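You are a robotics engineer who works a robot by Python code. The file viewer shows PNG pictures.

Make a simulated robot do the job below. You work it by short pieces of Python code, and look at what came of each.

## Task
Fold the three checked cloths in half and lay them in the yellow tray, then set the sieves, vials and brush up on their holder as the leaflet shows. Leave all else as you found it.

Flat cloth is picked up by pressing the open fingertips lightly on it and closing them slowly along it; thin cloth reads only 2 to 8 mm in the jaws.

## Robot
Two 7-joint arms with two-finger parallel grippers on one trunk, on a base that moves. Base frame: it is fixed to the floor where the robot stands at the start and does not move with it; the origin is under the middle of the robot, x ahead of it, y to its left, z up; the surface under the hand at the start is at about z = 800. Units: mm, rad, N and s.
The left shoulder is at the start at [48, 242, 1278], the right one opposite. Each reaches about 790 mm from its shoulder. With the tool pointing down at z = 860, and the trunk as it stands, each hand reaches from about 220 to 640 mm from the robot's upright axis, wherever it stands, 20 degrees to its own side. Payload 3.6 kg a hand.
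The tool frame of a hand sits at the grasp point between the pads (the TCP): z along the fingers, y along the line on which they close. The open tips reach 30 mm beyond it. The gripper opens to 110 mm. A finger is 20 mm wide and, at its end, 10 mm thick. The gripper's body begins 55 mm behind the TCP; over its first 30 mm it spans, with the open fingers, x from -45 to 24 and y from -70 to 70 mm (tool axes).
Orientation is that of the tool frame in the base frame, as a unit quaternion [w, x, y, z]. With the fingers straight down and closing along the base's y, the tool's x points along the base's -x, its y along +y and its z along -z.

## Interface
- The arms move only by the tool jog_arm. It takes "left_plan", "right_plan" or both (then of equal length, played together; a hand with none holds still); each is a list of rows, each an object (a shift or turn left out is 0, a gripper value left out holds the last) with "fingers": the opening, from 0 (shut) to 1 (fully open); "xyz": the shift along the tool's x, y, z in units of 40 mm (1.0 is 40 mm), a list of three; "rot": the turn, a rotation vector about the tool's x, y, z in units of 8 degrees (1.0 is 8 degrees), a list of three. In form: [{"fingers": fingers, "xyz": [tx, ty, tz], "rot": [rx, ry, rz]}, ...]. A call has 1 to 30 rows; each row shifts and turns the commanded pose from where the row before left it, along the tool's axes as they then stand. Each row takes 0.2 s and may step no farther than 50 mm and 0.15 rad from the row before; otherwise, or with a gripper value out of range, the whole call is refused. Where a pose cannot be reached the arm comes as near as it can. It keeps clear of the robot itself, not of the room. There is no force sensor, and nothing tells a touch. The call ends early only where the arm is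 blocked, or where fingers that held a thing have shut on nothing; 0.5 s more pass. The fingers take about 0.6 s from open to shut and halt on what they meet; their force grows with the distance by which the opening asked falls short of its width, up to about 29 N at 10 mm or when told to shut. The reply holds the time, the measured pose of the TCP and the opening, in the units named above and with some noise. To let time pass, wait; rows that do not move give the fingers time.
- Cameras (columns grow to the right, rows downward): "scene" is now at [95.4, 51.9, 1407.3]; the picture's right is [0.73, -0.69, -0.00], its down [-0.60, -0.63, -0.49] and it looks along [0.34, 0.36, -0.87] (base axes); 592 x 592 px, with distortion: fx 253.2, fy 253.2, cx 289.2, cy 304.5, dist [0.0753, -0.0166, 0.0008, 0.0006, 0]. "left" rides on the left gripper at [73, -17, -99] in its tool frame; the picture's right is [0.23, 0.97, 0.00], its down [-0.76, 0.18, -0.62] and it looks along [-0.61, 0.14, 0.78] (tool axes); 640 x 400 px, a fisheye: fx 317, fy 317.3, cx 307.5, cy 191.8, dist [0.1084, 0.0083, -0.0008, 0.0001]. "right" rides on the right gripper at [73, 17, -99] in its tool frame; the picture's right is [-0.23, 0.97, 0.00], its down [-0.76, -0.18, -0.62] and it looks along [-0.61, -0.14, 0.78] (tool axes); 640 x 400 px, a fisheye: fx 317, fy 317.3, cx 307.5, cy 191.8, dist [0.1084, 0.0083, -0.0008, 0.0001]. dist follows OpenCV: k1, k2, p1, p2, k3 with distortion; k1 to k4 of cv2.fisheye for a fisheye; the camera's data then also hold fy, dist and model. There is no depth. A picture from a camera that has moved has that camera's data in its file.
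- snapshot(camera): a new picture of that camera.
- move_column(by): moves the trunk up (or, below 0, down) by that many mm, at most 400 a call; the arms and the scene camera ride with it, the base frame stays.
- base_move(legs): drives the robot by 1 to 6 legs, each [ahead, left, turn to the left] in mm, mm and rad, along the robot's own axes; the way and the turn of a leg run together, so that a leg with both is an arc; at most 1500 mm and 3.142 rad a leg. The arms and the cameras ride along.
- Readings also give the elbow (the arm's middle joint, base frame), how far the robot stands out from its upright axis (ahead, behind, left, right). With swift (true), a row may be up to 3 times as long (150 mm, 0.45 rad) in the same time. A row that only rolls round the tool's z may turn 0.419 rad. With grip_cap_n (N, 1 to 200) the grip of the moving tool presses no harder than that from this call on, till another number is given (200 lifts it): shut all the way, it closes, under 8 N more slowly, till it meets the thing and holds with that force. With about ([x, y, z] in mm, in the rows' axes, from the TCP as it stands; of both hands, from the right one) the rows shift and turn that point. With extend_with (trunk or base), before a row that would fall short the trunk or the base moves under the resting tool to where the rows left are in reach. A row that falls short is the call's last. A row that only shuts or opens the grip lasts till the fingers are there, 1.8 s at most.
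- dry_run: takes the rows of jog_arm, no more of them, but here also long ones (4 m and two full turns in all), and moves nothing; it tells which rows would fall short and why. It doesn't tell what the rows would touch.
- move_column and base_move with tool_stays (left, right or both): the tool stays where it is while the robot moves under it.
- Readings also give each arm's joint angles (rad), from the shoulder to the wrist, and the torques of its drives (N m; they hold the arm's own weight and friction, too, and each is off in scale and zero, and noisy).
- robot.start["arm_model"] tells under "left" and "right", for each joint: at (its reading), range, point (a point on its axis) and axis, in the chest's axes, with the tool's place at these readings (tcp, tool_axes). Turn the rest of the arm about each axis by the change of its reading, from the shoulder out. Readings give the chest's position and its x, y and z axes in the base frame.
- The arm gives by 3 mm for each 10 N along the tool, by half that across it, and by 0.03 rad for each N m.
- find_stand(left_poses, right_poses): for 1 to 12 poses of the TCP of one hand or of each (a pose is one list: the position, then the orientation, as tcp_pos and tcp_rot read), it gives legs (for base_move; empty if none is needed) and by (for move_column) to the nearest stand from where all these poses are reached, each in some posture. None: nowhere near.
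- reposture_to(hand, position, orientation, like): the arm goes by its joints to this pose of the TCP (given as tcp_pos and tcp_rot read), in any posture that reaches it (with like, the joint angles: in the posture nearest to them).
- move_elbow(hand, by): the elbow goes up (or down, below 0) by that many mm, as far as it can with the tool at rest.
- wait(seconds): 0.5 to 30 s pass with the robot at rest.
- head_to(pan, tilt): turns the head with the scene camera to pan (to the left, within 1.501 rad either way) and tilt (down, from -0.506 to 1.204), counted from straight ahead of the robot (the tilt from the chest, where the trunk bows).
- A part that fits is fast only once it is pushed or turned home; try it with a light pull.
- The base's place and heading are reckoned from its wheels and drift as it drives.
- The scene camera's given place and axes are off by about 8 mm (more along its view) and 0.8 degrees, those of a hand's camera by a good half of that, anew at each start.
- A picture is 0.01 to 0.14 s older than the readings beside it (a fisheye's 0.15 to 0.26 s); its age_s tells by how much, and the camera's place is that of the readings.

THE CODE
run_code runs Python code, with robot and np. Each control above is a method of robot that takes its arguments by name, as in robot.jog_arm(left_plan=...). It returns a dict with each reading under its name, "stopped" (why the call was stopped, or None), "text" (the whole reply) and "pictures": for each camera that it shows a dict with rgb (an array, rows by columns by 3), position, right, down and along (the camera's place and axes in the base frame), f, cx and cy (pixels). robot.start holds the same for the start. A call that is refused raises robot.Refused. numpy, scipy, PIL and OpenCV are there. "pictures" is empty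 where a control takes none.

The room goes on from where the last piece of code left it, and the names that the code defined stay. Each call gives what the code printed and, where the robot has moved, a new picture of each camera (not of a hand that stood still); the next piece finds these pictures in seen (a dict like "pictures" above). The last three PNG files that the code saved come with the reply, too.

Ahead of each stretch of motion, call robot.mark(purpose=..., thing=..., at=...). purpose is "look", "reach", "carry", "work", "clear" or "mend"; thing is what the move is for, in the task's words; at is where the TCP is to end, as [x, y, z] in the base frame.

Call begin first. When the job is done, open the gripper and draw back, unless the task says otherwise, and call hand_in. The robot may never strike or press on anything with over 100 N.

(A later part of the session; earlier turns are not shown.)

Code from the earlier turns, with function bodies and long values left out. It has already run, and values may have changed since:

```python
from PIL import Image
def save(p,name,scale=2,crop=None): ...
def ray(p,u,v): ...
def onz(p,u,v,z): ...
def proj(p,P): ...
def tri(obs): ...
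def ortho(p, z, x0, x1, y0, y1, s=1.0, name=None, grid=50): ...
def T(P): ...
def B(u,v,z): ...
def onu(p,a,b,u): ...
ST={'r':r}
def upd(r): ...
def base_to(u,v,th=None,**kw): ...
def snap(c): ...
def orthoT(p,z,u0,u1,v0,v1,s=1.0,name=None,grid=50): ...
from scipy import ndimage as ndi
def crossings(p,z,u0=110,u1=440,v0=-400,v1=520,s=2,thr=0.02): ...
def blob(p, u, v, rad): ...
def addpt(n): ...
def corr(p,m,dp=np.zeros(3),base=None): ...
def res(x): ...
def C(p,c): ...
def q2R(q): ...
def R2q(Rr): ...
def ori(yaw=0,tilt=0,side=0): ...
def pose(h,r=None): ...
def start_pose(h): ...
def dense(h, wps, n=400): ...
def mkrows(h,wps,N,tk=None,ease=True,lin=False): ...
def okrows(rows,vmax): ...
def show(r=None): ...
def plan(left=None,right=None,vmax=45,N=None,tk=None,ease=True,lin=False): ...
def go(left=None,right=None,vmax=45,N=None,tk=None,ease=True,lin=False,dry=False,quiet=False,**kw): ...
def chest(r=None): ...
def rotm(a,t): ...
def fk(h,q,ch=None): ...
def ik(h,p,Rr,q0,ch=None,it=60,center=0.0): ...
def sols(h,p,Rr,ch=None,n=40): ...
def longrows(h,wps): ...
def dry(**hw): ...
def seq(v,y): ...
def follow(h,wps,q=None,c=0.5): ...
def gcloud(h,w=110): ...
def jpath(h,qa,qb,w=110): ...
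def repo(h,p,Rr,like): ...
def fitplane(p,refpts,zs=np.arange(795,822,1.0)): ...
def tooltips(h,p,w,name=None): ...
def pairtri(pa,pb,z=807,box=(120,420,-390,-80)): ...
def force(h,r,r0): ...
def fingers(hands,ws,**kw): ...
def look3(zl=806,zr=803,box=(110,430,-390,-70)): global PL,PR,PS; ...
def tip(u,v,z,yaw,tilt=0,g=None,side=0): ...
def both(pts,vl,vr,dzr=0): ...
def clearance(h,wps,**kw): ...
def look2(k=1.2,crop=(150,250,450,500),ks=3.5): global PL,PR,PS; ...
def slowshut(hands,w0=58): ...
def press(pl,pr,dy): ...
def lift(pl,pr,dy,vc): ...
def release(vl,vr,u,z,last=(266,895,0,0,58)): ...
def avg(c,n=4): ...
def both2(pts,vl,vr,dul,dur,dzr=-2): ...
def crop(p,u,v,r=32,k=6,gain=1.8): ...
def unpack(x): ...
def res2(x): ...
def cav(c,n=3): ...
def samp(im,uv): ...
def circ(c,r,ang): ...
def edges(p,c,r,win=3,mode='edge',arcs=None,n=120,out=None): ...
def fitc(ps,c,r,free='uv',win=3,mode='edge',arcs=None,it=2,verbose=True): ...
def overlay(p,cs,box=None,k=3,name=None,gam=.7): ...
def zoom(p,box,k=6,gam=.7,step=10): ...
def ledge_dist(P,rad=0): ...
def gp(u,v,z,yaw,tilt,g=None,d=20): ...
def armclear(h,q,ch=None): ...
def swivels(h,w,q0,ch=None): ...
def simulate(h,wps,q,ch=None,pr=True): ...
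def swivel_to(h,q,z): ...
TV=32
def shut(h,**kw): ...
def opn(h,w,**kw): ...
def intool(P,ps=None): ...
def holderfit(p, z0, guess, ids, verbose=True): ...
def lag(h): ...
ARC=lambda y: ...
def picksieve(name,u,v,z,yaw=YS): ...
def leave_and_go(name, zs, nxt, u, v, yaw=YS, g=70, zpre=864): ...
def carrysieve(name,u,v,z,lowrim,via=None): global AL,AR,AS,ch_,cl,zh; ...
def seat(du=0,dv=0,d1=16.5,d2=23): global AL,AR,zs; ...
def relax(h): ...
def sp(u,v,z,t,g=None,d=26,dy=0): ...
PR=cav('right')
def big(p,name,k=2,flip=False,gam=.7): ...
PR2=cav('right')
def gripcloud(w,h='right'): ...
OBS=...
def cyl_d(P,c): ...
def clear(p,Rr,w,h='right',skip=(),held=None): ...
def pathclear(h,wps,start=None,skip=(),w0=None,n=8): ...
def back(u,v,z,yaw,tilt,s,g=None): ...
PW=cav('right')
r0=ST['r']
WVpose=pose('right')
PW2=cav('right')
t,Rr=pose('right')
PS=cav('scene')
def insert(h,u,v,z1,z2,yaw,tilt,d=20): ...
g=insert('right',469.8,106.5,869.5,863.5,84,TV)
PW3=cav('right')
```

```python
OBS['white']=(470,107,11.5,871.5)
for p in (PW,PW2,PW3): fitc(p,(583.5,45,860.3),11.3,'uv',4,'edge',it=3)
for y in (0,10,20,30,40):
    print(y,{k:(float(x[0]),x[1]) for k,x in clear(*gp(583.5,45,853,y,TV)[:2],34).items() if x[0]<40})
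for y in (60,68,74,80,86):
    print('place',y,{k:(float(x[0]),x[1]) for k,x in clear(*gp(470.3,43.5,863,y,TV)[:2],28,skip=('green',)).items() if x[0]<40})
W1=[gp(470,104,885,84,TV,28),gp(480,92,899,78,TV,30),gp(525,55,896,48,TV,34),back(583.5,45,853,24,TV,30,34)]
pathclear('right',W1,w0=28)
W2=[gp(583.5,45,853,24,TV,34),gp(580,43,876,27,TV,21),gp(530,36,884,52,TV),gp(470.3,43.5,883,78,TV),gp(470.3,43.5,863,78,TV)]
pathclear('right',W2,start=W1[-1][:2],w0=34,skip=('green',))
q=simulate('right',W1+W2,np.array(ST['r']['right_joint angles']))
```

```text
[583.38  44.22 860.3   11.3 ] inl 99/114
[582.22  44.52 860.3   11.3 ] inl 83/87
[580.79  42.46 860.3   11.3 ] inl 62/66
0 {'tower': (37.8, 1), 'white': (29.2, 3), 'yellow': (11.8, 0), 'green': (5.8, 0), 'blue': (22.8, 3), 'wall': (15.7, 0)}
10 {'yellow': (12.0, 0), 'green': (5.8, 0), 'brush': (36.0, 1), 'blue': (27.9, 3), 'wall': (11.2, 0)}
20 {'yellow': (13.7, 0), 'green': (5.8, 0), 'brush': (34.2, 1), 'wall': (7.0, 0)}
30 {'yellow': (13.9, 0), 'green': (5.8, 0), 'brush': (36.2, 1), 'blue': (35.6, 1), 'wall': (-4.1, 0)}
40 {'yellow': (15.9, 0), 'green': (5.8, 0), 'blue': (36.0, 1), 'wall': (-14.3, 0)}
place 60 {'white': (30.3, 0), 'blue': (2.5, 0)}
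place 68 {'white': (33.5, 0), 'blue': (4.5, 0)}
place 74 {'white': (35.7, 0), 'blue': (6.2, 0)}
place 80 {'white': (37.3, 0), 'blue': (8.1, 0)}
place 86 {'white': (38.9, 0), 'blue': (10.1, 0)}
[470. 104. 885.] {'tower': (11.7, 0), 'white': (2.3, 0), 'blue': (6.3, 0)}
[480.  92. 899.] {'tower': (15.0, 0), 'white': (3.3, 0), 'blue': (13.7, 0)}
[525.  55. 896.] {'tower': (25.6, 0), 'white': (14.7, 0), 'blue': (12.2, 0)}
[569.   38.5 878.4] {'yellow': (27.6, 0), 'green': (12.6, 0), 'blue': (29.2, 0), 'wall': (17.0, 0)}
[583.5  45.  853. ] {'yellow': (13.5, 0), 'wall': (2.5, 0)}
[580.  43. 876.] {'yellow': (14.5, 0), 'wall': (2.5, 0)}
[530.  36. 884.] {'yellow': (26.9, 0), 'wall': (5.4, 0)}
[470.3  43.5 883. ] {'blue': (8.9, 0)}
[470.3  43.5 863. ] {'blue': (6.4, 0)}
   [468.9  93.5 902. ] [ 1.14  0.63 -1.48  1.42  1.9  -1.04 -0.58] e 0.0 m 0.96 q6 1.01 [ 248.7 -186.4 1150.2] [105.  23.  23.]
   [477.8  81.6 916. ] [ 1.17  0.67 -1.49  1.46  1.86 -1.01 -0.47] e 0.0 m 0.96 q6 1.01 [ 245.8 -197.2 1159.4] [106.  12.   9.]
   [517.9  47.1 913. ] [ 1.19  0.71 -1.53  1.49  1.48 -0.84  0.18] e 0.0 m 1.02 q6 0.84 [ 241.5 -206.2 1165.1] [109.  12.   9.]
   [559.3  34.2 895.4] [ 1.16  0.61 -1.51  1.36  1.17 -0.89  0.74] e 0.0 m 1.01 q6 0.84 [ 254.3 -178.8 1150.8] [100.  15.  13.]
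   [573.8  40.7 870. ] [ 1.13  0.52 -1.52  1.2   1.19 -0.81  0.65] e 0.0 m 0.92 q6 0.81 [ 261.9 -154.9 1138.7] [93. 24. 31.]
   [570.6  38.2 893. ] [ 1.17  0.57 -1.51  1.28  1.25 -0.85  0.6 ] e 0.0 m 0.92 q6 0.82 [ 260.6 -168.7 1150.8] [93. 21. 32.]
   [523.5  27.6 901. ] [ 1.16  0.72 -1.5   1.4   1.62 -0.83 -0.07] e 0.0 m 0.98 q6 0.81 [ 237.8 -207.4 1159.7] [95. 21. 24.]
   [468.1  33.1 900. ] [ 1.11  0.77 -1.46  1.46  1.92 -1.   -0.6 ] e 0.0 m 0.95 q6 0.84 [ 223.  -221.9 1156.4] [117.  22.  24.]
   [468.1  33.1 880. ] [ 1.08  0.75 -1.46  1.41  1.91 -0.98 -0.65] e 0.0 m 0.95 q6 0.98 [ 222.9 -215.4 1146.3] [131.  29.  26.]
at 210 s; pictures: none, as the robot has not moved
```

```python
for px in ((20,43),(100,72),(130,85),(230,118),(400,163)):
    pass
im=PW['rgb'].astype(float); 
for x in (20,60,100,140,225):
    col=im[:200,x-1:x+2].mean(1); b=np.log(col[:,2]+10)-np.log(col[:,0]+10); k=np.argmin(np.diff(ndi.gaussian_filter1d(b,1))[30:150])+30.5
    print(x,k,T(onz(PW,x,k,800)))
W1=[gp(470,104,885,84,TV,28),gp(481,91,898,78,TV,30),gp(527,54,894,42,TV,34),back(583,44.5,853,8,TV,30,34)]
pathclear('right',W1,w0=28)
W2=[gp(583,44.5,853,8,TV,34),gp(578,43,876,12,TV,21),gp(528,36,884,46,TV),gp(470.3,43.5,883,78,TV),gp(470.3,43.5,863,78,TV)]
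pathclear('right',W2,start=W1[-1][:2],w0=34,skip=('green',))
q=simulate('right',W1+W2,np.array(ST['r']['right_joint angles']))
robot.mark(purpose='clear',thing='white vial',at=[float(x) for x in W1[0][0]])
opn('right',28)
robot.mark(purpose='reach',thing='green vial',at=[float(x) for x in gp(583,44.5,853,8,TV)[0]])
go(right=W1,N=14)
PG=cav('right')
overlay(PG,[(c[0],c[1],z,11.1) for c in ((586,100),(583,44.5)) for z in (800,860)],box=(200,0,520,220),k=4,name='a.png');
```

```text
20 45.5 [615.3 -46.8 800. ]
60 56.5 [615.6 -23.6 800. ]
100 67.5 [615.5   0.3 800. ]
140 78.5 [615.   25.5 800. ]
225 104.5 [614.8  86.9 800. ]
[470. 104. 885.] {'tower': (11.7, 0), 'white': (2.3, 0), 'blue': (6.3, 0)}
[481.  91. 898.] {'tower': (15.1, 0), 'white': (3.2, 0), 'blue': (12.5, 0)}
[527.  54. 894.] {'tower': (26.4, 0), 'white': (13.8, 0), 'blue': (10.8, 0)}
[567.3  42.3 878.4] {'yellow': (23.9, 0), 'green': (12.5, 0), 'wall': (28.3, 0)}
[583.   44.5 853. ] {'yellow': (12.4, 0), 'blue': (26.4, 3), 'wall': (12.6, 0)}
[578.  43. 876.] {'yellow': (14.4, 0), 'blue': (29.5, 3), 'wall': (13.1, 0)}
[528.  36. 884.] {'yellow': (26.9, 0), 'wall': (22.1, 0)}
[470.3  43.5 883. ] {'blue': (8.6, 0)}
[470.3  43.5 863. ] {'blue': (6.4, 0)}
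   [468.9  93.5 902. ] [ 1.14  0.63 -1.48  1.42  1.9  -1.04 -0.58] e 0.0 m 0.96 q6 1.01 [ 248.7 -186.4 1150.2] [105.  23.  23.]
   [478.8  80.6 915. ] [ 1.17  0.67 -1.49  1.46  1.87 -1.01 -0.47] e 0.0 m 0.96 q6 1.01 [ 245.8 -196.8 1158.9] [106.  13.  10.]
   [519.1  46.9 911. ] [ 1.18  0.71 -1.53  1.52  1.36 -0.85  0.37] e 0.0 m 1.0 q6 0.84 [ 241.  -205.6 1162.9] [109.  13.  10.]
   [556.8  40.8 895.4] [ 1.12  0.56 -1.47  1.4   1.   -1.09  1.22] e 0.0 m 0.96 q6 0.86 [ 256.6 -165.  1139.5] [98. 19. 15.]
   [572.5  43.  870. ] [ 1.1   0.48 -1.48  1.24  0.98 -0.99  1.13] e 0.0 m 0.88 q6 0.99 [ 262.4 -143.8 1129.6] [94. 30. 31.]
   [567.6  40.8 893. ] [ 1.13  0.54 -1.48  1.33  1.04 -1.01  1.07] e 0.0 m 0.89 q6 0.99 [ 260.4 -160.7 1141.7] [94. 27. 32.]
   [520.6  28.4 901. ] [ 1.17  0.73 -1.53  1.46  1.48 -0.81  0.15] e 0.0 m 0.95 q6 0.81 [ 236.1 -210.8 1162. ] [96. 24. 24.]
   [468.1  33.1 900. ] [ 1.12  0.77 -1.48  1.46  1.92 -0.99 -0.61] e 0.0 m 0.94 q6 0.81 [ 224.1 -222.1 1158.6] [119.  24.  24.]
   [468.1  33.1 880. ] [ 1.09  0.75 -1.47  1.41  1.92 -0.96 -0.66] e 0.0 m 0.94 q6 0.96 [ 224.1 -215.6 1148.4] [130.  28.  26.]
left [492.3 456.7 908.3] grip 34.8 err [ 1.3  0.6 -1.1] [-0.005 -0.001  0.002] q [1.461, 0.473, -1.909, 1.306, 1.801, -1.674, -0.103] elb [ 306.8  574.6 1214.9] tq [13.93, -1.6, 6.74, 0.32, -0.2, -0.32, 0.11]
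right [468.1  95.6 880.9] grip 27.8 err [-0.6 -0.3  0.4] [ 0.004  0.004 -0.005] q [1.103, 0.606, -1.482, 1.367, 1.895, -1.012, -0.627] elb [ 247.3 -178.9 1139.1] tq [16.44, 0.15, 5.91, 2.57, 0.4, 0.14, 0.11]
t 210.8 stopped None chest [  -1.1  220.4 1279.4]
14 rows
left [492.3 456.8 908.3] grip 34.8 err [ 1.3  0.7 -1.1] [-0.005 -0.001  0.002] q [1.463, 0.473, -1.909, 1.309, 1.801, -1.676, -0.103] elb [ 306.9  575.6 1214. ] tq [13.83, -1.59, 6.43, 0.17, -0.17, -0.29, 0.06]
right [556.5  40.8 895.9] grip 33.8 err [-0.3  0.   0.5] [-0.003  0.003 -0.   ] q [1.129, 0.557, -1.48, 1.405, 1.007, -1.096, 1.222] elb [ 256.9 -165.  1141.1] tq [16.33, -0.25, 6.4, 2.42, -0.09, -0.04, 0.09]
t 213.9 stopped None chest [  -0.8  220.5 1278.9]
at 214 s; pictures: scene, right, a.png
```

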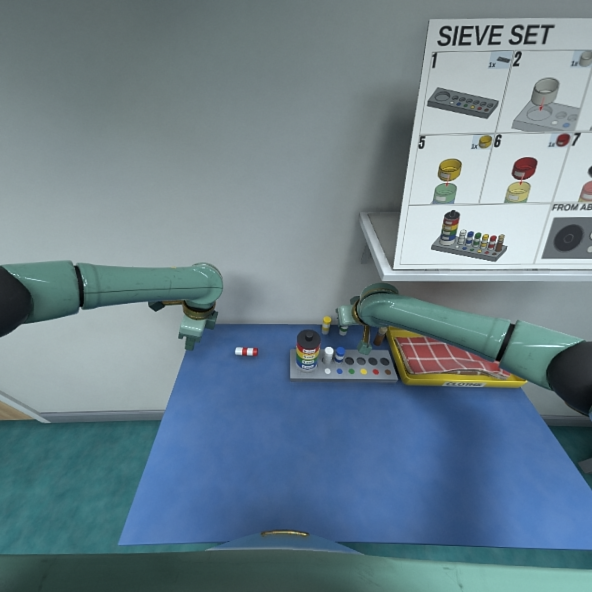

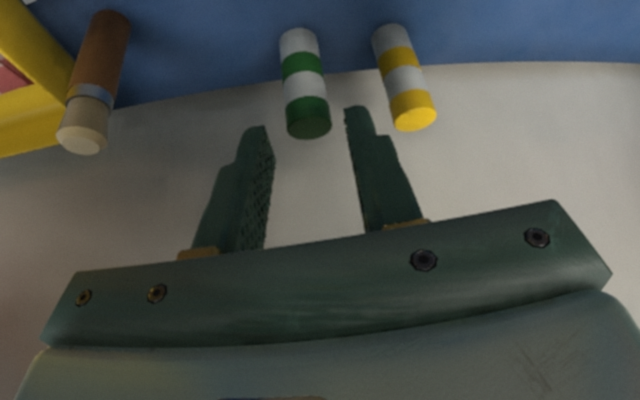

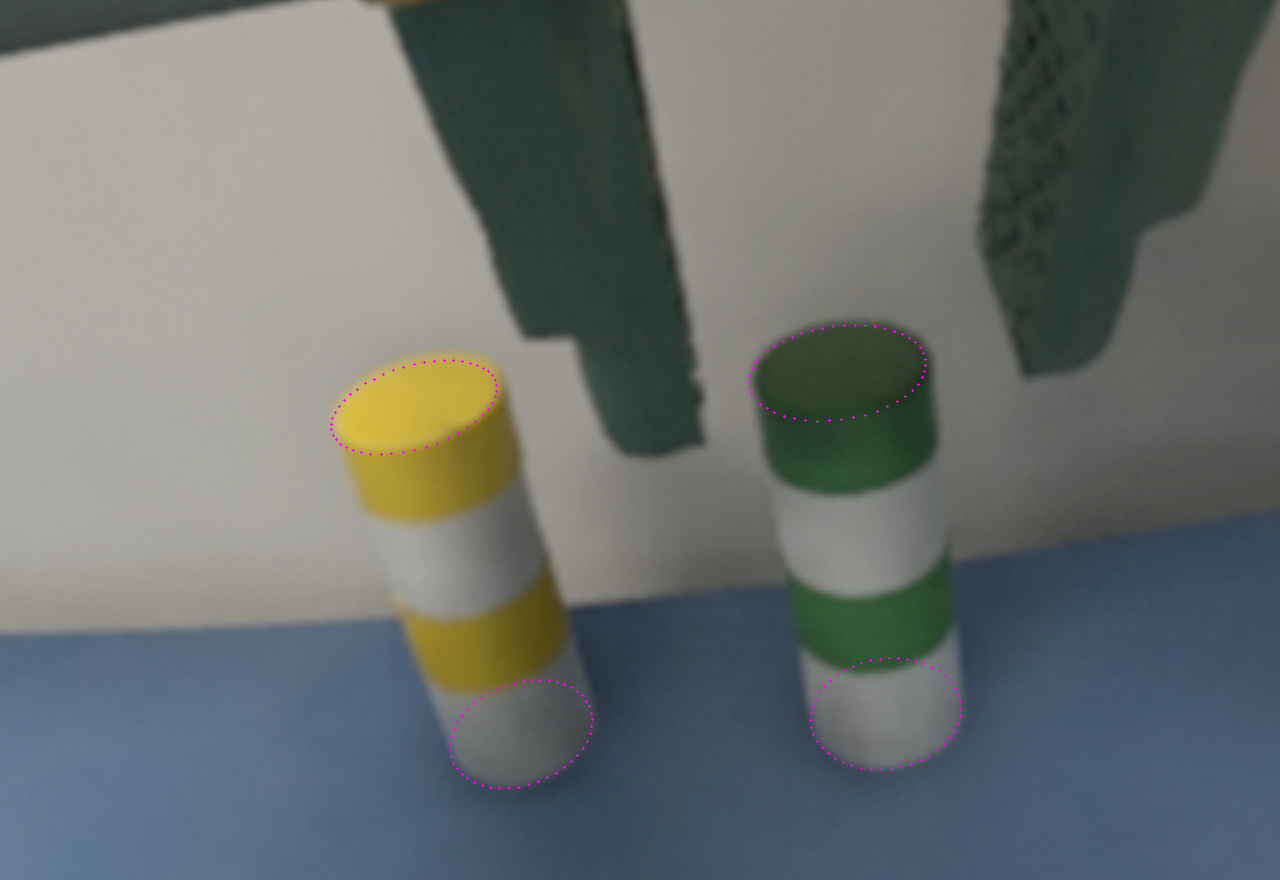

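```python
r0=ST['r']
go(right=[gp(583.2,44.6,853.2,8,TV,34)],N=4,quiet=True)
print(force('right',ST['r'],r0))
shut('right',grip_cap_n=15)
GVpose=pose('right'); t,Rr=GVpose; print('gp',T(t+Rr.apply([0,0,20.])))
if 19<ST['r']['right_grip_width']<24:
    W2=[gp(578,43,876,12,TV),gp(528,36,885,46,TV),gp(470.6,43.2,883,78,TV)]
    robot.mark(purpose='carry',thing='green vial',at=[float(x) for x in gp(470.6,43.2,863,78,TV)[0]])
    go(right=W2,N=15)
PG2=cav('right'); t,Rr=pose('right'); g=T(t+Rr.apply([0,0,20.])); print('gp',g)
hg=fitc(PG2,(470.2,43.7,820.5),12,'uvr',3,'out+',[(160,345)])
hy=fitc(PG2,(470.2,12,820.5),12,'uvr',3,'out+',[(-30,180)])
for i in range(3): fitc(PG2,(438.3,108-31.9*i,820.5),8.1,'uvr',3,'edge')
vb=fitc(PG2,(g[0],g[1],g[2]-53.3),11.3,'uv',2.5,'out-',[(185,315)])
overlay(PG2,[tuple(hg),tuple(hy),tuple(vb)+((0,255,0),),(g[0],g[1],g[2]+7.5,11.3,(0,255,0))],box=(200,0,420,200),k=5,name='a.png');
```

```text
[-1.8 -0.2  1.2]
left [492.2 456.8 908.3] grip 34.8 err [ 1.2  0.7 -1.1] [-0.005 -0.001  0.002] q [1.463, 0.473, -1.909, 1.307, 1.801, -1.676, -0.103] elb [ 306.9  575.6 1214. ] tq [13.99, -1.56, 6.28, 0.19, -0.19, -0.35, 0.14]
right [572.2  43.2 870.3] grip 20.9 err [-0.5  0.1  0.1] [-0.003  0.003 -0.   ] q [1.121, 0.483, -1.51, 1.243, 0.995, -0.988, 1.148] elb [ 264.3 -144.2 1132.9] tq [15.39, 0.01, 5.14, 2.73, 0.03, -0.01, 0.08]
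t 216.1 stopped None chest [  -0.9  220.5 1279. ]
gp [582.7  44.6 853.3]
15 rows
left [492.3 456.8 908.3] grip 34.8 err [ 1.3  0.7 -1.1] [-0.005 -0.001  0.002] q [1.461, 0.473, -1.909, 1.306, 1.801, -1.674, -0.103] elb [ 306.7  574.8 1215. ] tq [14.15, -1.27, 6.6, 0.43, -0.21, -0.32, 0.1]
right [467.6  32.9 900.3] grip 20.9 err [-0.8  0.1  0.3] [-0.     0.003 -0.005] q [1.136, 0.778, -1.497, 1.471, 1.927, -0.981, -0.602] elb [ 224.8 -222.9 1161. ] tq [15.9, 1.99, 6.21, 2.38, 0.34, 0.3, 0.08]
t 219.6 stopped None chest [  -1.   220.2 1279.6]
gp [469.8  43.2 883.3]
[470.07  44.   820.5   12.05] inl 62/62
[470.2   12.31 820.5   12.18] inl 56/56
[438.02 108.88 820.5    8.13] inl 120/120
[438.14  76.41 820.5    7.65] inl 120/120
[438.21  44.39 820.5    7.77] inl 120/120
[469.53  43.59 830.    11.3 ] inl 44/44
at 220 s; pictures: scene, right, a.png
```

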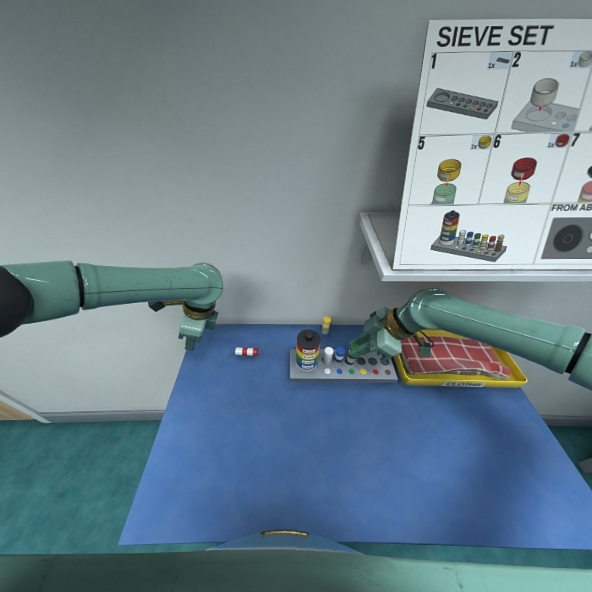

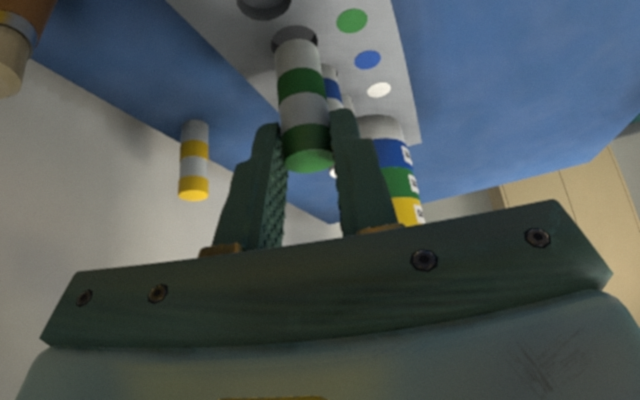

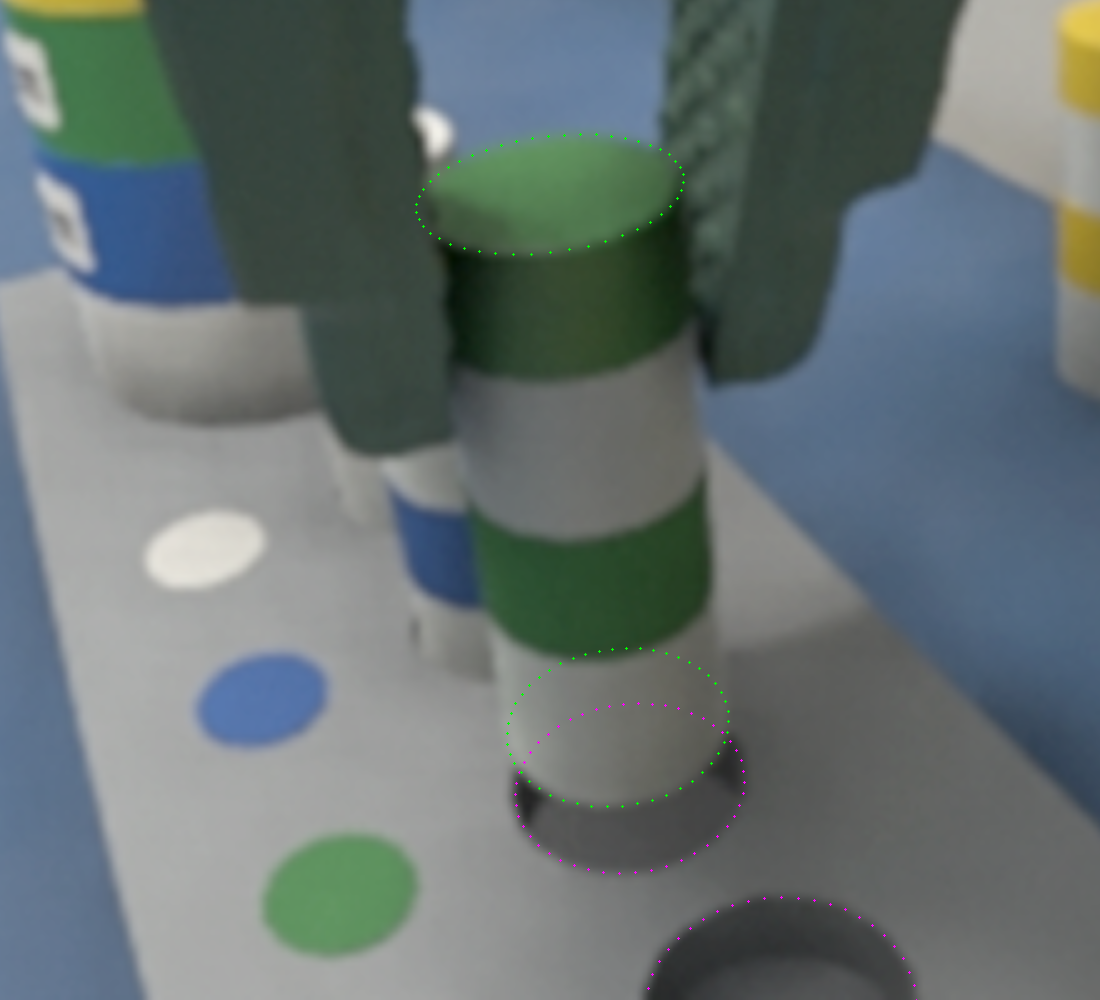

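```python
g=insert('right',470.7,43.3,869,862.7,78,TV)
PG3=cav('right')
overlay(PG3,[tuple(hg),tuple(hy),(g[0],g[1],g[2]+7.5,11.3,(0,255,0))],box=(200,0,420,200),k=5,name='a.png');
PS=cav('scene'); Image.fromarray(zoom(PS,(220,305,410,390),6)).save('b.png')
```

```text
lag 0.34 [-0.4 -0.6  2.1]
lag 1.24 [ 0.8 -1.1  3.8]
gp [470.1  43.5 863.9]
left [492.2 456.7 908.4] grip 34.8 err [ 1.2  0.6 -1. ] [-0.005 -0.001  0.002] q [1.461, 0.473, -1.909, 1.306, 1.801, -1.674, -0.103] elb [ 306.7  574.8 1215. ] tq [13.67, -1.28, 6.66, 0.21, -0.2, -0.3, 0.11]
right [467.9  33.1 880.9] grip 20.9 err [-0.6  0.2  1.2] [-0.001 -0.    -0.005] q [1.098, 0.752, -1.491, 1.421, 1.915, -0.953, -0.649] elb [ 224.1 -216.7 1150.9] tq [13.43, 1.52, 5.27, 2.39, 0.37, 0.09, 0.03]
t 221.3 stopped None chest [  -1.   220.2 1279.7]
at 221 s; pictures: scene, right, a.png, b.png
```

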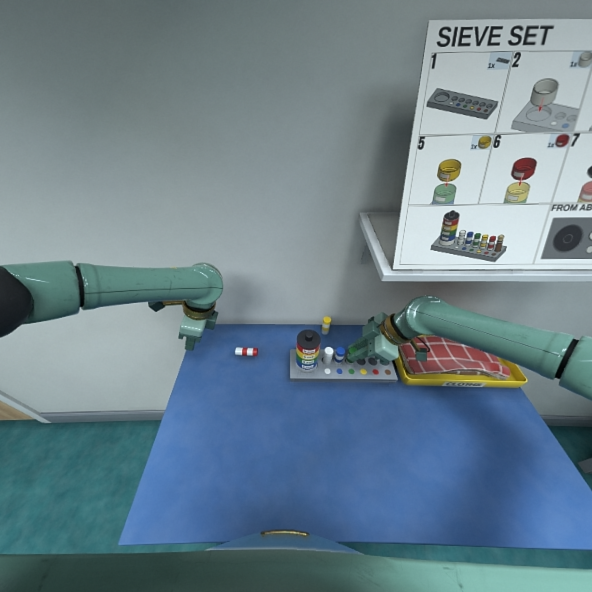

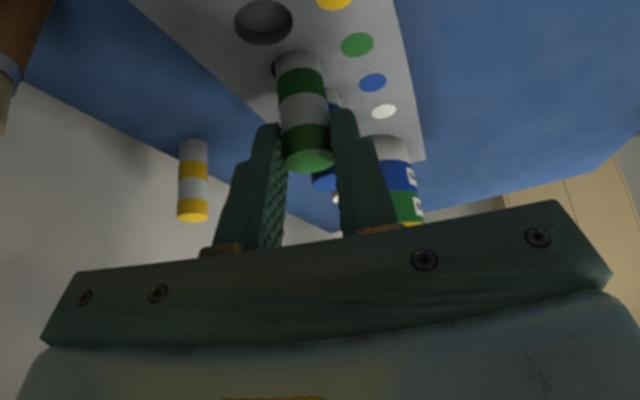

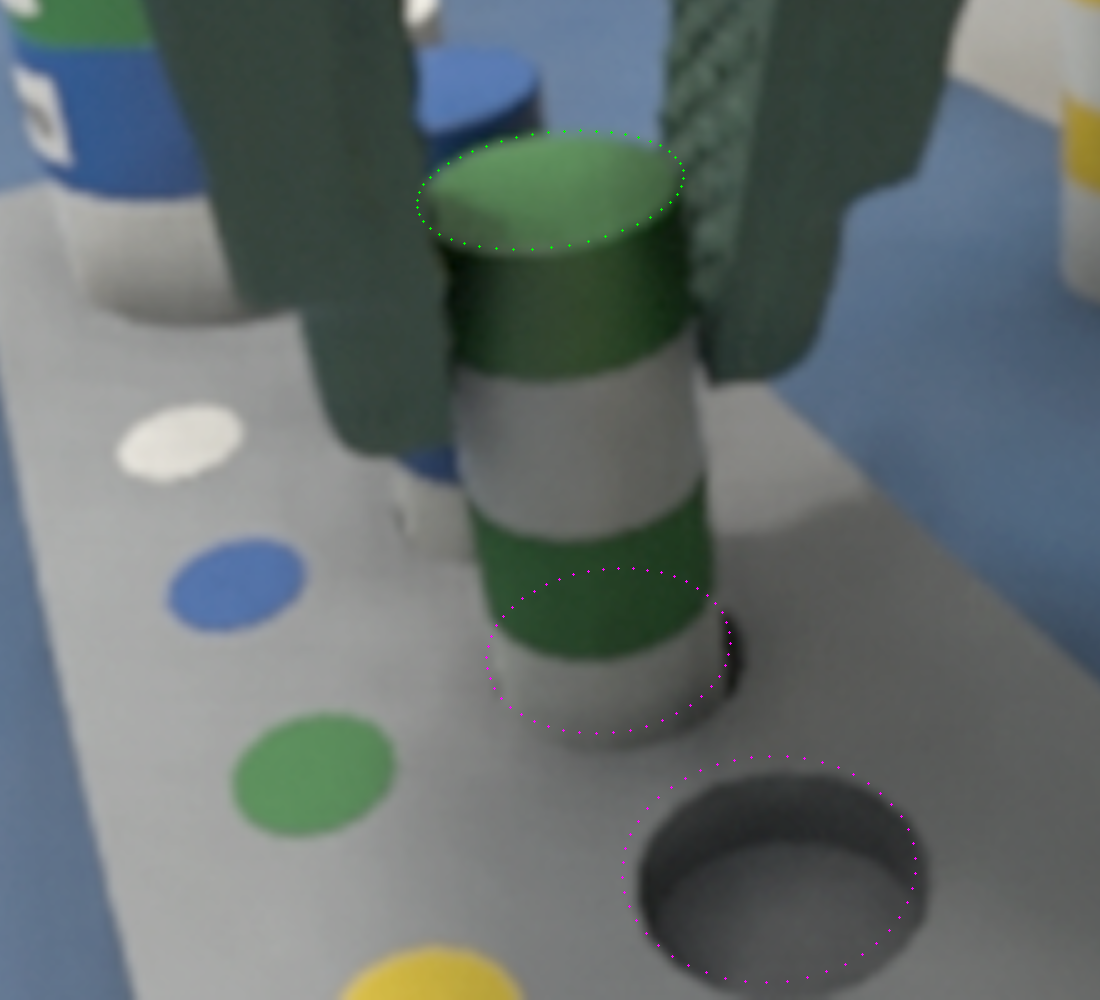

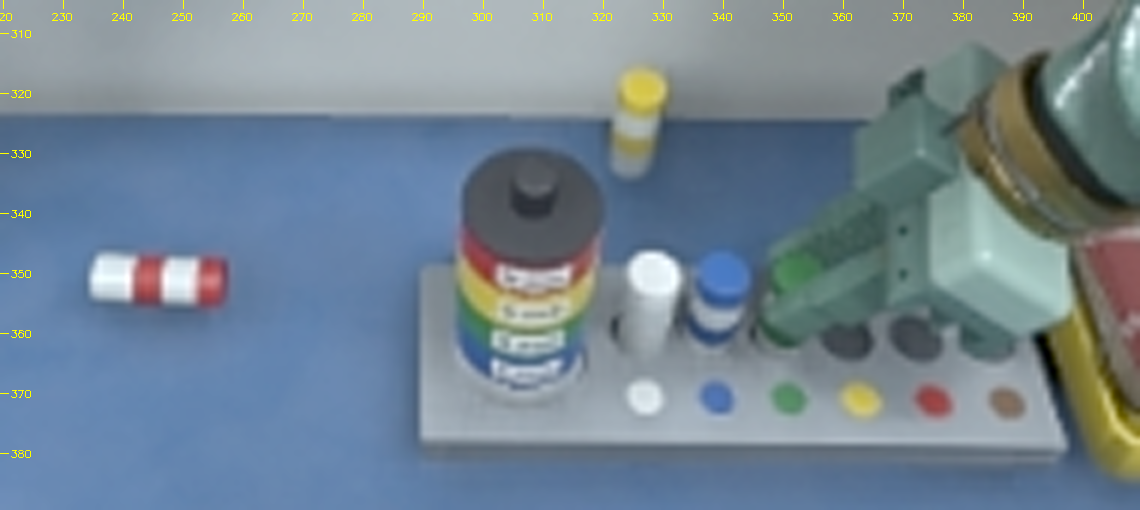

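```python
OBS['green']=(470.5,43.5,11.5,871.5)
for p in (PG,PG2,PG3): fitc(p,(586,99.5,860.5),11.3,'uv',4,'edge',it=3)
for tl in (26,29,32):
  for y in (-8,0,8,14,20):
    print(tl,y,{k:(float(x[0]),x[1]) for k,x in clear(*gp(586,99.5,853.5,y,tl)[:2],34,skip=('yellow',)).items() if x[0]<40})
```

```text
[585.74  98.95 860.5   11.3 ] inl 94/115
[586.65 100.55 860.5   11.3 ] inl 85/111
[583.33  96.15 860.5   11.3 ] inl 65/109
26 -8 {'tower': (-20.5, 3), 'knob': (-1.5, 3), 'white': (34.8, 3), 'wall': (9.8, 0)}
26 0 {'tower': (-3.3, 3), 'knob': (15.6, 3), 'white': (35.0, 3), 'blue': (37.2, 3), 'wall': (13.6, 0)}
26 8 {'tower': (13.6, 3), 'knob': (32.6, 3), 'white': (35.1, 3), 'blue': (34.7, 3), 'wall': (9.8, 0)}
26 14 {'tower': (15.8, 1), 'knob': (34.8, 1), 'white': (35.4, 3), 'green': (36.8, 3), 'blue': (34.8, 3), 'wall': (2.7, 0)}
26 20 {'tower': (14.3, 1), 'knob': (33.3, 1), 'white': (37.1, 3), 'green': (34.7, 3), 'blue': (34.7, 3), 'wall': (-4.1, 0)}
29 -8 {'tower': (-21.4, 3), 'knob': (-2.6, 3), 'white': (28.4, 3), 'wall': (9.8, 0)}
29 0 {'tower': (-3.4, 3), 'knob': (15.6, 3), 'white': (28.7, 3), 'blue': (31.6, 3), 'wall': (13.4, 0)}
29 8 {'tower': (13.5, 3), 'knob': (32.4, 3), 'white': (28.9, 3), 'green': (38.2, 3), 'blue': (28.0, 3), 'wall': (9.8, 0)}
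29 14 {'tower': (12.1, 1), 'knob': (31.1, 1), 'white': (29.5, 3), 'green': (30.6, 3), 'blue': (28.2, 3), 'wall': (7.2, 0)}
29 20 {'tower': (11.6, 1), 'knob': (30.6, 1), 'white': (32.0, 3), 'green': (27.9, 3), 'blue': (28.1, 3), 'wall': (0.2, 0)}
32 -8 {'tower': (-21.6, 3), 'knob': (-2.6, 3), 'white': (22.2, 3), 'blue': (38.0, 3), 'wall': (9.6, 0)}
32 0 {'tower': (-3.4, 3), 'knob': (15.6, 3), 'white': (22.7, 3), 'blue': (26.5, 3), 'wall': (13.2, 0)}
32 8 {'tower': (12.2, 1), 'knob': (31.2, 1), 'white': (23.1, 3), 'green': (34.0, 3), 'blue': (21.5, 3), 'wall': (9.6, 0)}
32 14 {'tower': (8.6, 1), 'knob': (27.6, 1), 'white': (24.0, 3), 'green': (24.8, 3), 'blue': (21.8, 3), 'wall': (7.1, 0)}
32 20 {'tower': (9.1, 1), 'knob': (28.1, 1), 'white': (27.4, 3), 'green': (20.9, 3), 'blue': (21.6, 3), 'wall': (4.5, 0)}
at 221 s; pictures: none, as the robot has not moved
```

```python
TY=29
W1=[gp(470.5,41,886,78,TV,30),gp(484,38,897,70,TV,31),gp(535,62,893,36,30,34),back(586,99.3,853.5,10,TY,30,34)]
pathclear('right',W1,w0=30)
W2=[gp(586,99.3,853.5,10,TY,34),gp(580,92,874,12,TY,21),gp(545,30,886,28,TY),gp(470,-10,888,40,TY),gp(370,-65,900,50,TY)]
pathclear('right',W2,start=W1[-1][:2],w0=34,skip=('yellow',))
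q=simulate('right',W1+W2,np.array(ST['r']['right_joint angles']))
c0=chest()
for sh in ((0,0),(15,-80),(15,-120)):
    ch=(c0[0]+B(sh[0],sh[1],0),c0[1]); print('shift',sh)
    WL=[sp(506,325,812,28),sp(500,335,880,20),sp(400,300,910,-30),gp(360,120,900,-45,62,d=26),gp(430,-10,885,-22,62,d=26),gp(470,-21,872,-20,62,d=26),gp(470,-21,848,-20,62,d=26)]
    ql=simulate('left',WL,np.array(ST['r']['left_joint angles']),ch)
pathclear('left',WL[1:],start=WL[0][:2],w0=22,skip=('yellow',))
```

```text
[470.5  41.  886. ] {'green': (3.1, 0), 'blue': (8.0, 0)}
[484.  38. 897.] {'green': (3.2, 0), 'blue': (15.5, 0)}
[535.  62. 893.] {'green': (10.8, 0), 'blue': (13.0, 0)}
[571.7  96.8 879.7] {'tower': (6.6, 1), 'knob': (18.0, 1), 'yellow': (12.7, 0), 'wall': (23.2, 0)}
[586.   99.3 853.5] {'tower': (9.9, 1), 'knob': (21.7, 1), 'white': (29.5, 3), 'blue': (28.0, 3), 'wall': (8.9, 0)}
[580.  92. 874.] {'tower': (12.3, 1), 'knob': (28.8, 1), 'wall': (9.7, 0)}
[545.  30. 886.] {'tower': (15.2, 1), 'knob': (29.7, 1), 'wall': (17.5, 0)}
[470. -10. 888.] {'green': (15.8, 0)}
[370. -65. 900.] {}
   [468.3  30.6 903. ] [ 1.14  0.78 -1.49  1.47  1.94 -0.99 -0.61] e 0.0 m 0.93 q6 0.95 [ 224.1 -224.2 1161.8] [130.  25.  22.]
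   [480.4  28.  914. ] [ 1.17  0.8  -1.51  1.5   1.85 -0.93 -0.43] e 0.0 m 0.93 q6 0.93 [ 224.6 -227.8 1169.1] [129.  16.  11.]
   [526.9  56.1 910.3] [ 1.21  0.65 -1.58  1.49  1.3  -0.91  0.58] e 0.0 m 0.99 q6 0.85 [ 253.6 -191.6 1166.6] [100.  13.  11.]
   [562.1  95.1 897.2] [ 1.2   0.41 -1.55  1.29  1.1  -1.13  1.22] e 0.0 m 0.81 q6 0.91 [ 281.8 -122.6 1148.5] [72. 13. 12.]
   [576.5  97.6 871. ] [ 1.17  0.33 -1.56  1.12  1.09 -1.03  1.13] e 0.0 m 0.73 q6 1.03 [ 283.8 -100.  1137.6] [72. 16. 25.]
   [570.5  90.  891.5] [ 1.19  0.4  -1.55  1.23  1.12 -1.07  1.12] e 0.0 m 0.74 q6 1.03 [ 282.3 -120.2 1147.7] [72. 16. 29.]
   [536.4  25.4 903.5] [ 1.2   0.67 -1.57  1.46  1.27 -0.93  0.69] e 0.0 m 0.82 q6 0.93 [ 249.1 -197.2 1165.6] [73. 15. 16.]
   [462.6 -16.2 905.5] [ 1.17  0.94 -1.6   1.73  1.31 -0.84  0.44] e 0.0 m 0.78 q6 0.84 [ 196.3 -258.5 1181.3] [107.  17.  15.]
   [363.8 -72.4 917.5] [ 1.12  1.28 -1.65  2.02  1.38 -0.73  0.12] e 0.0 m 0.49 q6 0.73 [ 112.3 -313.5 1217.1] [163.  40.  18.]
shift (0, 0)
   [506.  312.8 835. ] [ 1.16 -0.32 -1.93  0.16  1.76 -1.64 -0.39] e 0.009 m 0.08 q6 1.64 [ 269.5  333.7 1135. ] [248. 175. 151.]
   [500.  326.1 904.4] [ 2.95 -0.38 -0.99  0.05  2.16 -1.76 -2.98] e 4.079 m 0.02 q6 1.29 [  79.8  321.6 1553. ] [231. 105.  81.]
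   [400.  313.  932.5] [ 2.95  0.06  0.07  0.05  2.15 -2.02 -2.98] e 4.282 m 0.02 q6 1.88 [  77.8  480.4 1586.2] [497. 495. 496.]
   [343.8 136.2 912.2] [ 2.95  2.55  2.5   0.05  2.39 -1.4  -2.98] e 4.862 m 0.02 q6 0.22 [ -25.1  622.8 1014.2] [522. 522. 525.]
   [408.7  -1.4 897.2] [ 2.95  2.55  2.32  0.05  1.79 -1.57 -2.98] e 4.192 m 0.02 q6 1.57 [ -29.3  619.5 1012.9] [666. 678. 891.]
   [448.4 -13.1 884.2] [ 2.95  2.55  2.55  0.05  1.79 -1.42 -2.98] e 4.186 m 0.02 q6 1.4 [ -24.2  623.7 1014.5] [666. 678. 891.]
   [448.4 -13.1 860.2] [ 2.95  2.55  2.55  0.05  1.78 -1.41 -2.98] e 4.109 m 0.02 q6 1.4 [ -24.2  623.7 1014.5] [666. 678. 891.]
shift (15, -80)
   [506.  312.8 835. ] [ 1.29  0.12 -1.97  0.89  1.74 -1.68 -0.08] e 0.0 m 0.53 q6 1.67 [ 325.7  389.1 1157.1] [278. 175. 151.]
   [500.  326.1 904.4] [ 1.45  0.36 -1.91  1.28  1.83 -1.71 -0.01] e 0.0 m 0.54 q6 1.68 [ 332.1  460.3 1209.1] [282. 163. 139.]
   [400.  313.  932.5] [ 1.2   0.96 -1.6   1.86  1.86 -1.02 -0.52] e 0.0 m 0.66 q6 1.02 [ 223.3  617.3 1190.6] [360. 169. 145.]
   [343.8 136.2 912.2] [ 0.26  0.53 -1.09  2.07  0.06 -0.8   0.84] e 0.0 m 0.41 q6 0.67 [ 102.1  516.9 1003.6] [512. 262. 238.]
   [408.7  -1.4 897.2] [ 0.23 -0.17 -0.98  1.47 -0.45 -1.    1.14] e 0.0 m 0.24 q6 0.82 [ 97.3 305.3 980.6] [376. 187. 163.]
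   [448.4 -13.1 884.2] [ 0.33 -0.24 -0.94  1.25 -0.5  -0.92  1.22] e 0.0 m 0.16 q6 0.92 [127.6 282.3 995.4] [336. 174. 150.]
   [448.4 -13.1 860.2] [ 0.35 -0.25 -0.95  1.15 -0.59 -0.86  1.3 ] e 0.0 m 0.15 q6 0.86 [130.3 280.4 996.9] [332. 175. 151.]
shift (15, -120)
   [506.  312.8 835. ] [ 1.3   0.23 -1.97  0.98  1.7  -1.65 -0.11] e 0.0 m 0.59 q6 1.65 [ 324.8  383.3 1162.2] [272. 168. 144.]
   [500.  326.1 904.4] [ 1.45  0.46 -1.92  1.33  1.8  -1.68 -0.07] e 0.0 m 0.6 q6 1.65 [ 323.3  450.1 1212.6] [276. 163. 139.]
   [400.  313.  932.5] [ 1.21  1.05 -1.61  1.84  1.95 -1.02 -0.66] e 0.0 m 0.66 q6 1.02 [ 204.6  594.4 1201.1] [353. 169. 145.]
   [343.8 136.2 912.2] [ 0.21  0.65 -1.03  2.12  0.08 -0.71  0.81] e 0.0 m 0.38 q6 0.56 [  90.   510.2 1019.9] [509. 262. 238.]
   [408.7  -1.4 897.2] [ 0.18 -0.07 -0.93  1.61 -0.39 -0.98  1.05] e 0.0 m 0.33 q6 0.74 [ 84.4 296.2 972.1] [385. 187. 163.]
   [448.4 -13.1 884.2] [ 0.28 -0.14 -0.9   1.41 -0.43 -0.91  1.11] e 0.0 m 0.26 q6 0.91 [114.2 273.4 982.5] [346. 174. 150.]
   [448.4 -13.1 860.2] [ 0.28 -0.15 -0.9   1.31 -0.52 -0.84  1.18] e 0.0 m 0.26 q6 0.84 [115.6 272.2 983.2] [344. 175. 151.]
[500.  332.9 885.6] {'tower': (26.5, 2)}
[400.  303.  915.2] {}
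[356.3 123.7 902.8] {}
[425.1  -8.  887.8] {}
[465.  -19.2 874.8] {'green': (22.0, 0)}
[465.  -19.2 850.8] {'green': (20.4, 0)}
at 221 s; pictures: none, as the robot has not moved
```

```python
W1=[gp(470.5,41,886,78,TV,30),gp(486,37,897,68,TV,31),gp(546,56,893,32,30,34),gp(580,95,882,11,TY,34),gp(586,99.3,868,10,TY,34)]
pathclear('right',W1+[gp(586,99.3,853.5,10,TY,34)],w0=30)
go(right=W1,N=16,dry=True)
robot.mark(purpose='clear',thing='green vial',at=[float(x) for x in W1[0][0]])
opn('right',30)
robot.mark(purpose='reach',thing='yellow vial',at=[float(x) for x in gp(586,99.3,853.5,10,TY)[0]])
W1=W1[:3]+[gp(583,98.5,879,10,TY,34)]
go(right=W1,N=14)
PY=cav('right')
yv=fitc(PY,(586,99.5,860.5),11.3,'uv',4,'edge',it=3)
overlay(PY,[(586,99.3,z,11.1) for z in (800,860.5)]+[(460,162,z,29) for z in (850,900,934)],box=(200,0,640,260),k=3,name='a.png');
```

```text
[470.5  41.  886. ] {'green': (3.1, 0), 'blue': (8.0, 0)}
[486.  37. 897.] {'green': (3.0, 0), 'blue': (15.5, 0)}
[546.  56. 893.] {'green': (10.8, 0), 'blue': (16.4, 0), 'wall': (28.7, 0)}
[580.  95. 882.] {'tower': (14.8, 1), 'knob': (26.5, 1), 'yellow': (9.4, 0), 'wall': (14.5, 0)}
[586.   99.3 868. ] {'tower': (16.7, 1), 'knob': (28.7, 1), 'yellow': (4.2, 0), 'wall': (8.9, 0)}
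[586.   99.3 853.5] {'tower': (14.5, 1), 'white': (29.5, 3), 'yellow': (5.1, 0), 'blue': (28.0, 3), 'wall': (8.9, 0)}
16 rows: every row is in reach
left [492.2 456.8 908.2] grip 34.8 err [ 1.2  0.7 -1.2] [-0.005 -0.001  0.002] q [1.461, 0.473, -1.909, 1.306, 1.801, -1.674, -0.103] elb [ 306.7  574.8 1215. ] tq [14.09, -1.32, 6.57, 0.4, -0.22, -0.36, 0.12]
right [467.7  33.  879.3] grip 30.0 err [-0.8  0.  -0.4] [-0.003 -0.001 -0.007] q [1.094, 0.752, -1.489, 1.419, 1.915, -0.949, -0.651] elb [ 224.2 -216.5 1150. ] tq [15.55, 2.16, 6.29, 2.44, 0.41, 0.16, 0.05]
t 221.8 stopped None chest [  -0.9  220.3 1279.6]
14 rows
left [492.3 456.8 908.3] grip 34.8 err [ 1.3  0.7 -1.1] [-0.005 -0.001  0.002] q [1.463, 0.473, -1.909, 1.307, 1.801, -1.674, -0.103] elb [ 306.9  575.7 1214.9] tq [13.89, -1.08, 6.67, -0.01, -0.17, -0.3, 0.13]
right [572.5  96.  896.2] grip 33.8 err [-1.  -0.8 -0.3] [0.002 0.003 0.003] q [1.208, 0.38, -1.555, 1.23, 1.131, -1.098, 1.176] elb [ 285.4 -114.8 1149.9] tq [18.53, -1.58, 5.99, 1.79, -0.06, 0.13, 0.05]
t 225.1 stopped None chest [  -1.   220.2 1279.3]
[585.68  98.35 860.5   11.3 ] inl 100/112
at 225 s; pictures: scene, right, a.png
```

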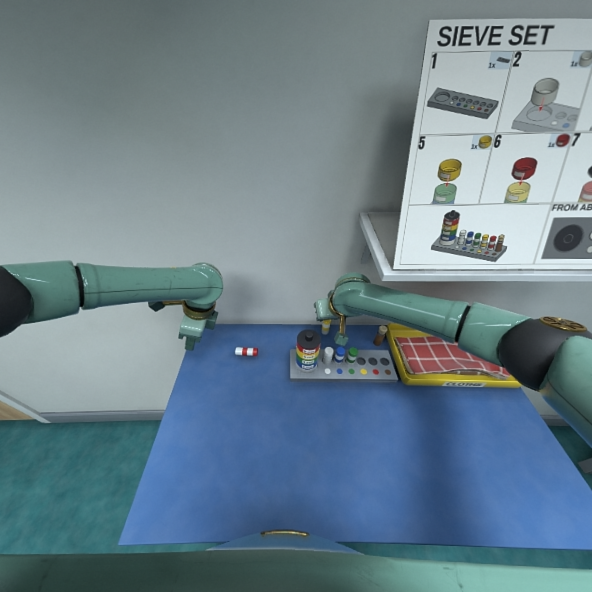

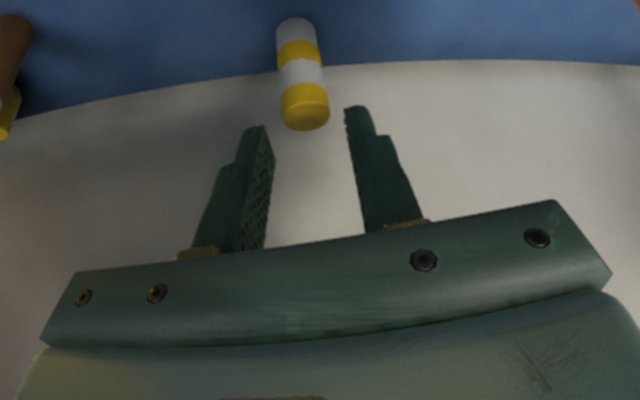

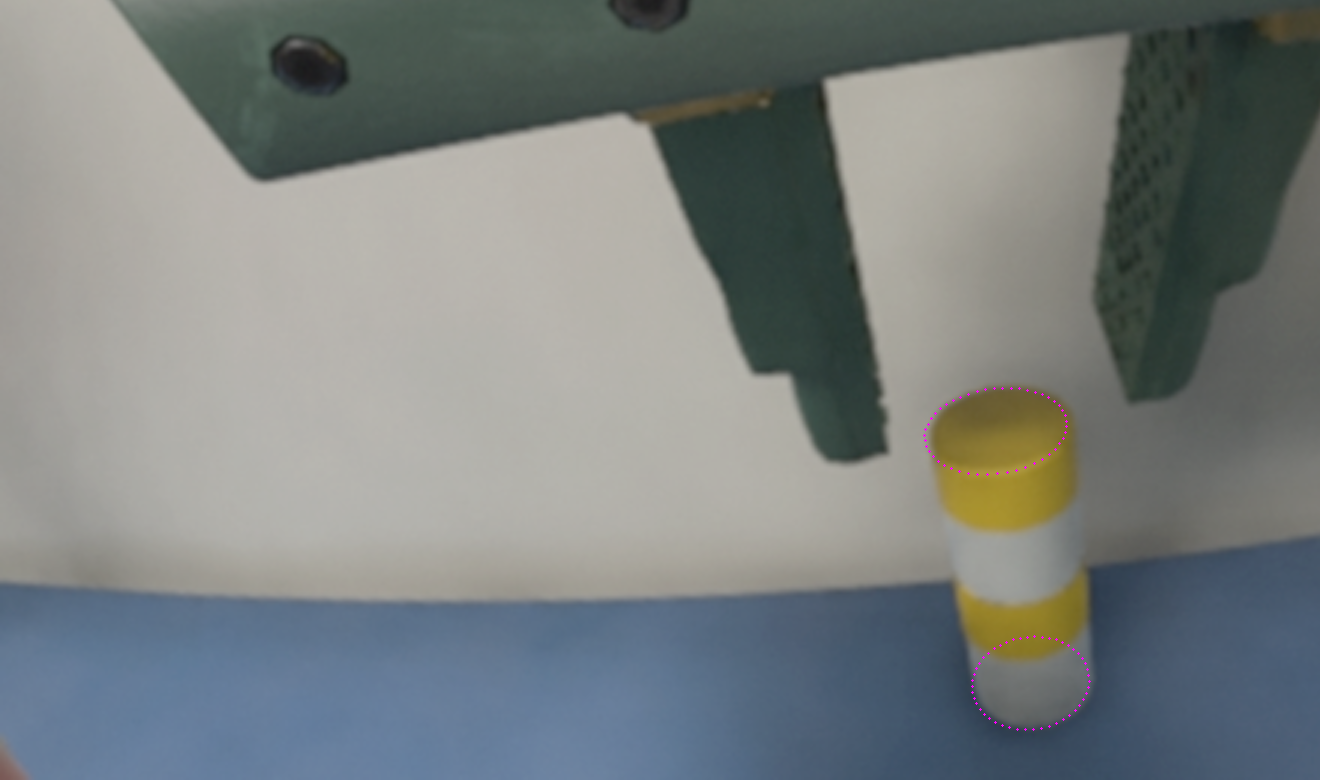

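```python
r0=ST['r']
go(right=[gp(586.3,98.8,853.5,10,TY,34)],N=4,quiet=True)
print(force('right',ST['r'],r0))
shut('right',grip_cap_n=15)
YVpose=pose('right'); t,Rr=YVpose; print('gp',T(t+Rr.apply([0,0,20.])))
if 19<ST['r']['right_grip_width']<24:
    W2=[gp(581,91,874,12,TY),gp(545,28,886,28,TY),gp(470,-12,888,42,TY),gp(372,-62,900,55,TY)]
    robot.mark(purpose='carry',thing='yellow vial',at=[float(x) for x in W2[-1][0]])
    go(right=W2,N=16)
print(ST['r']['robot x, y, heading'], T(np.array(list(ST['r']['robot x, y, heading'][:2])+[0])), {k:v for k,v in ST['r'].items() if 'stand' in k or 'out' in k})
PS0=cav('scene'); Image.fromarray(zoom(PS0,(220,305,410,390),6)).save('b.png')
```

```text
[ 5.4  2.5 -3.7]
left [492.3 456.8 908.2] grip 34.8 err [ 1.3  0.7 -1.2] [-0.005 -0.001  0.002] q [1.459, 0.471, -1.909, 1.304, 1.799, -1.672, -0.105] elb [ 306.8  574.8 1215. ] tq [13.9, -1.47, 6.96, 0.57, -0.17, -0.31, 0.13]
right [576.4  97.2 870.9] grip 20.9 err [-0.3  0.1 -0.1] [ 0.002  0.004 -0.005] q [1.182, 0.333, -1.583, 1.124, 1.105, -1.016, 1.141] elb [ 285.3 -100.1 1141. ] tq [16.46, -0.75, 4.78, 2.32, 0.02, 0.0, 0.11]
t 227.3 stopped None chest [  -1.   220.3 1280.1]
gp [585.9  98.9 853.4]
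16 rows
left [492.1 456.7 908.4] grip 34.8 err [ 1.1  0.6 -1. ] [-0.005 -0.001  0.002] q [1.459, 0.471, -1.909, 1.302, 1.799, -1.672, -0.106] elb [ 306.8  574.8 1215. ] tq [14.08, -1.41, 6.55, 0.65, -0.19, -0.35, 0.15]
right [365.5 -69.3 917.5] grip 20.9 err [-0.9  0.6  0. ] [-0.003  0.001 -0.002] q [1.136, 1.26, -1.648, 1.99, 1.48, -0.742, -0.031] elb [ 117.3 -311.1 1217. ] tq [10.02, 4.14, 6.08, 2.34, 0.28, 0.32, 0.03]
t 230.9 stopped None chest [  -1.5  220.1 1280.3]
[-85.7, 201.8, 0.237] [-32.8 216.8   0. ] {"right joints allow a turn about the tool's z of": [2.967, -2.967], 'stands out': [580.0, 300.0, 430.0, 600.0]}
at 231 s; pictures: scene, right, b.png
```

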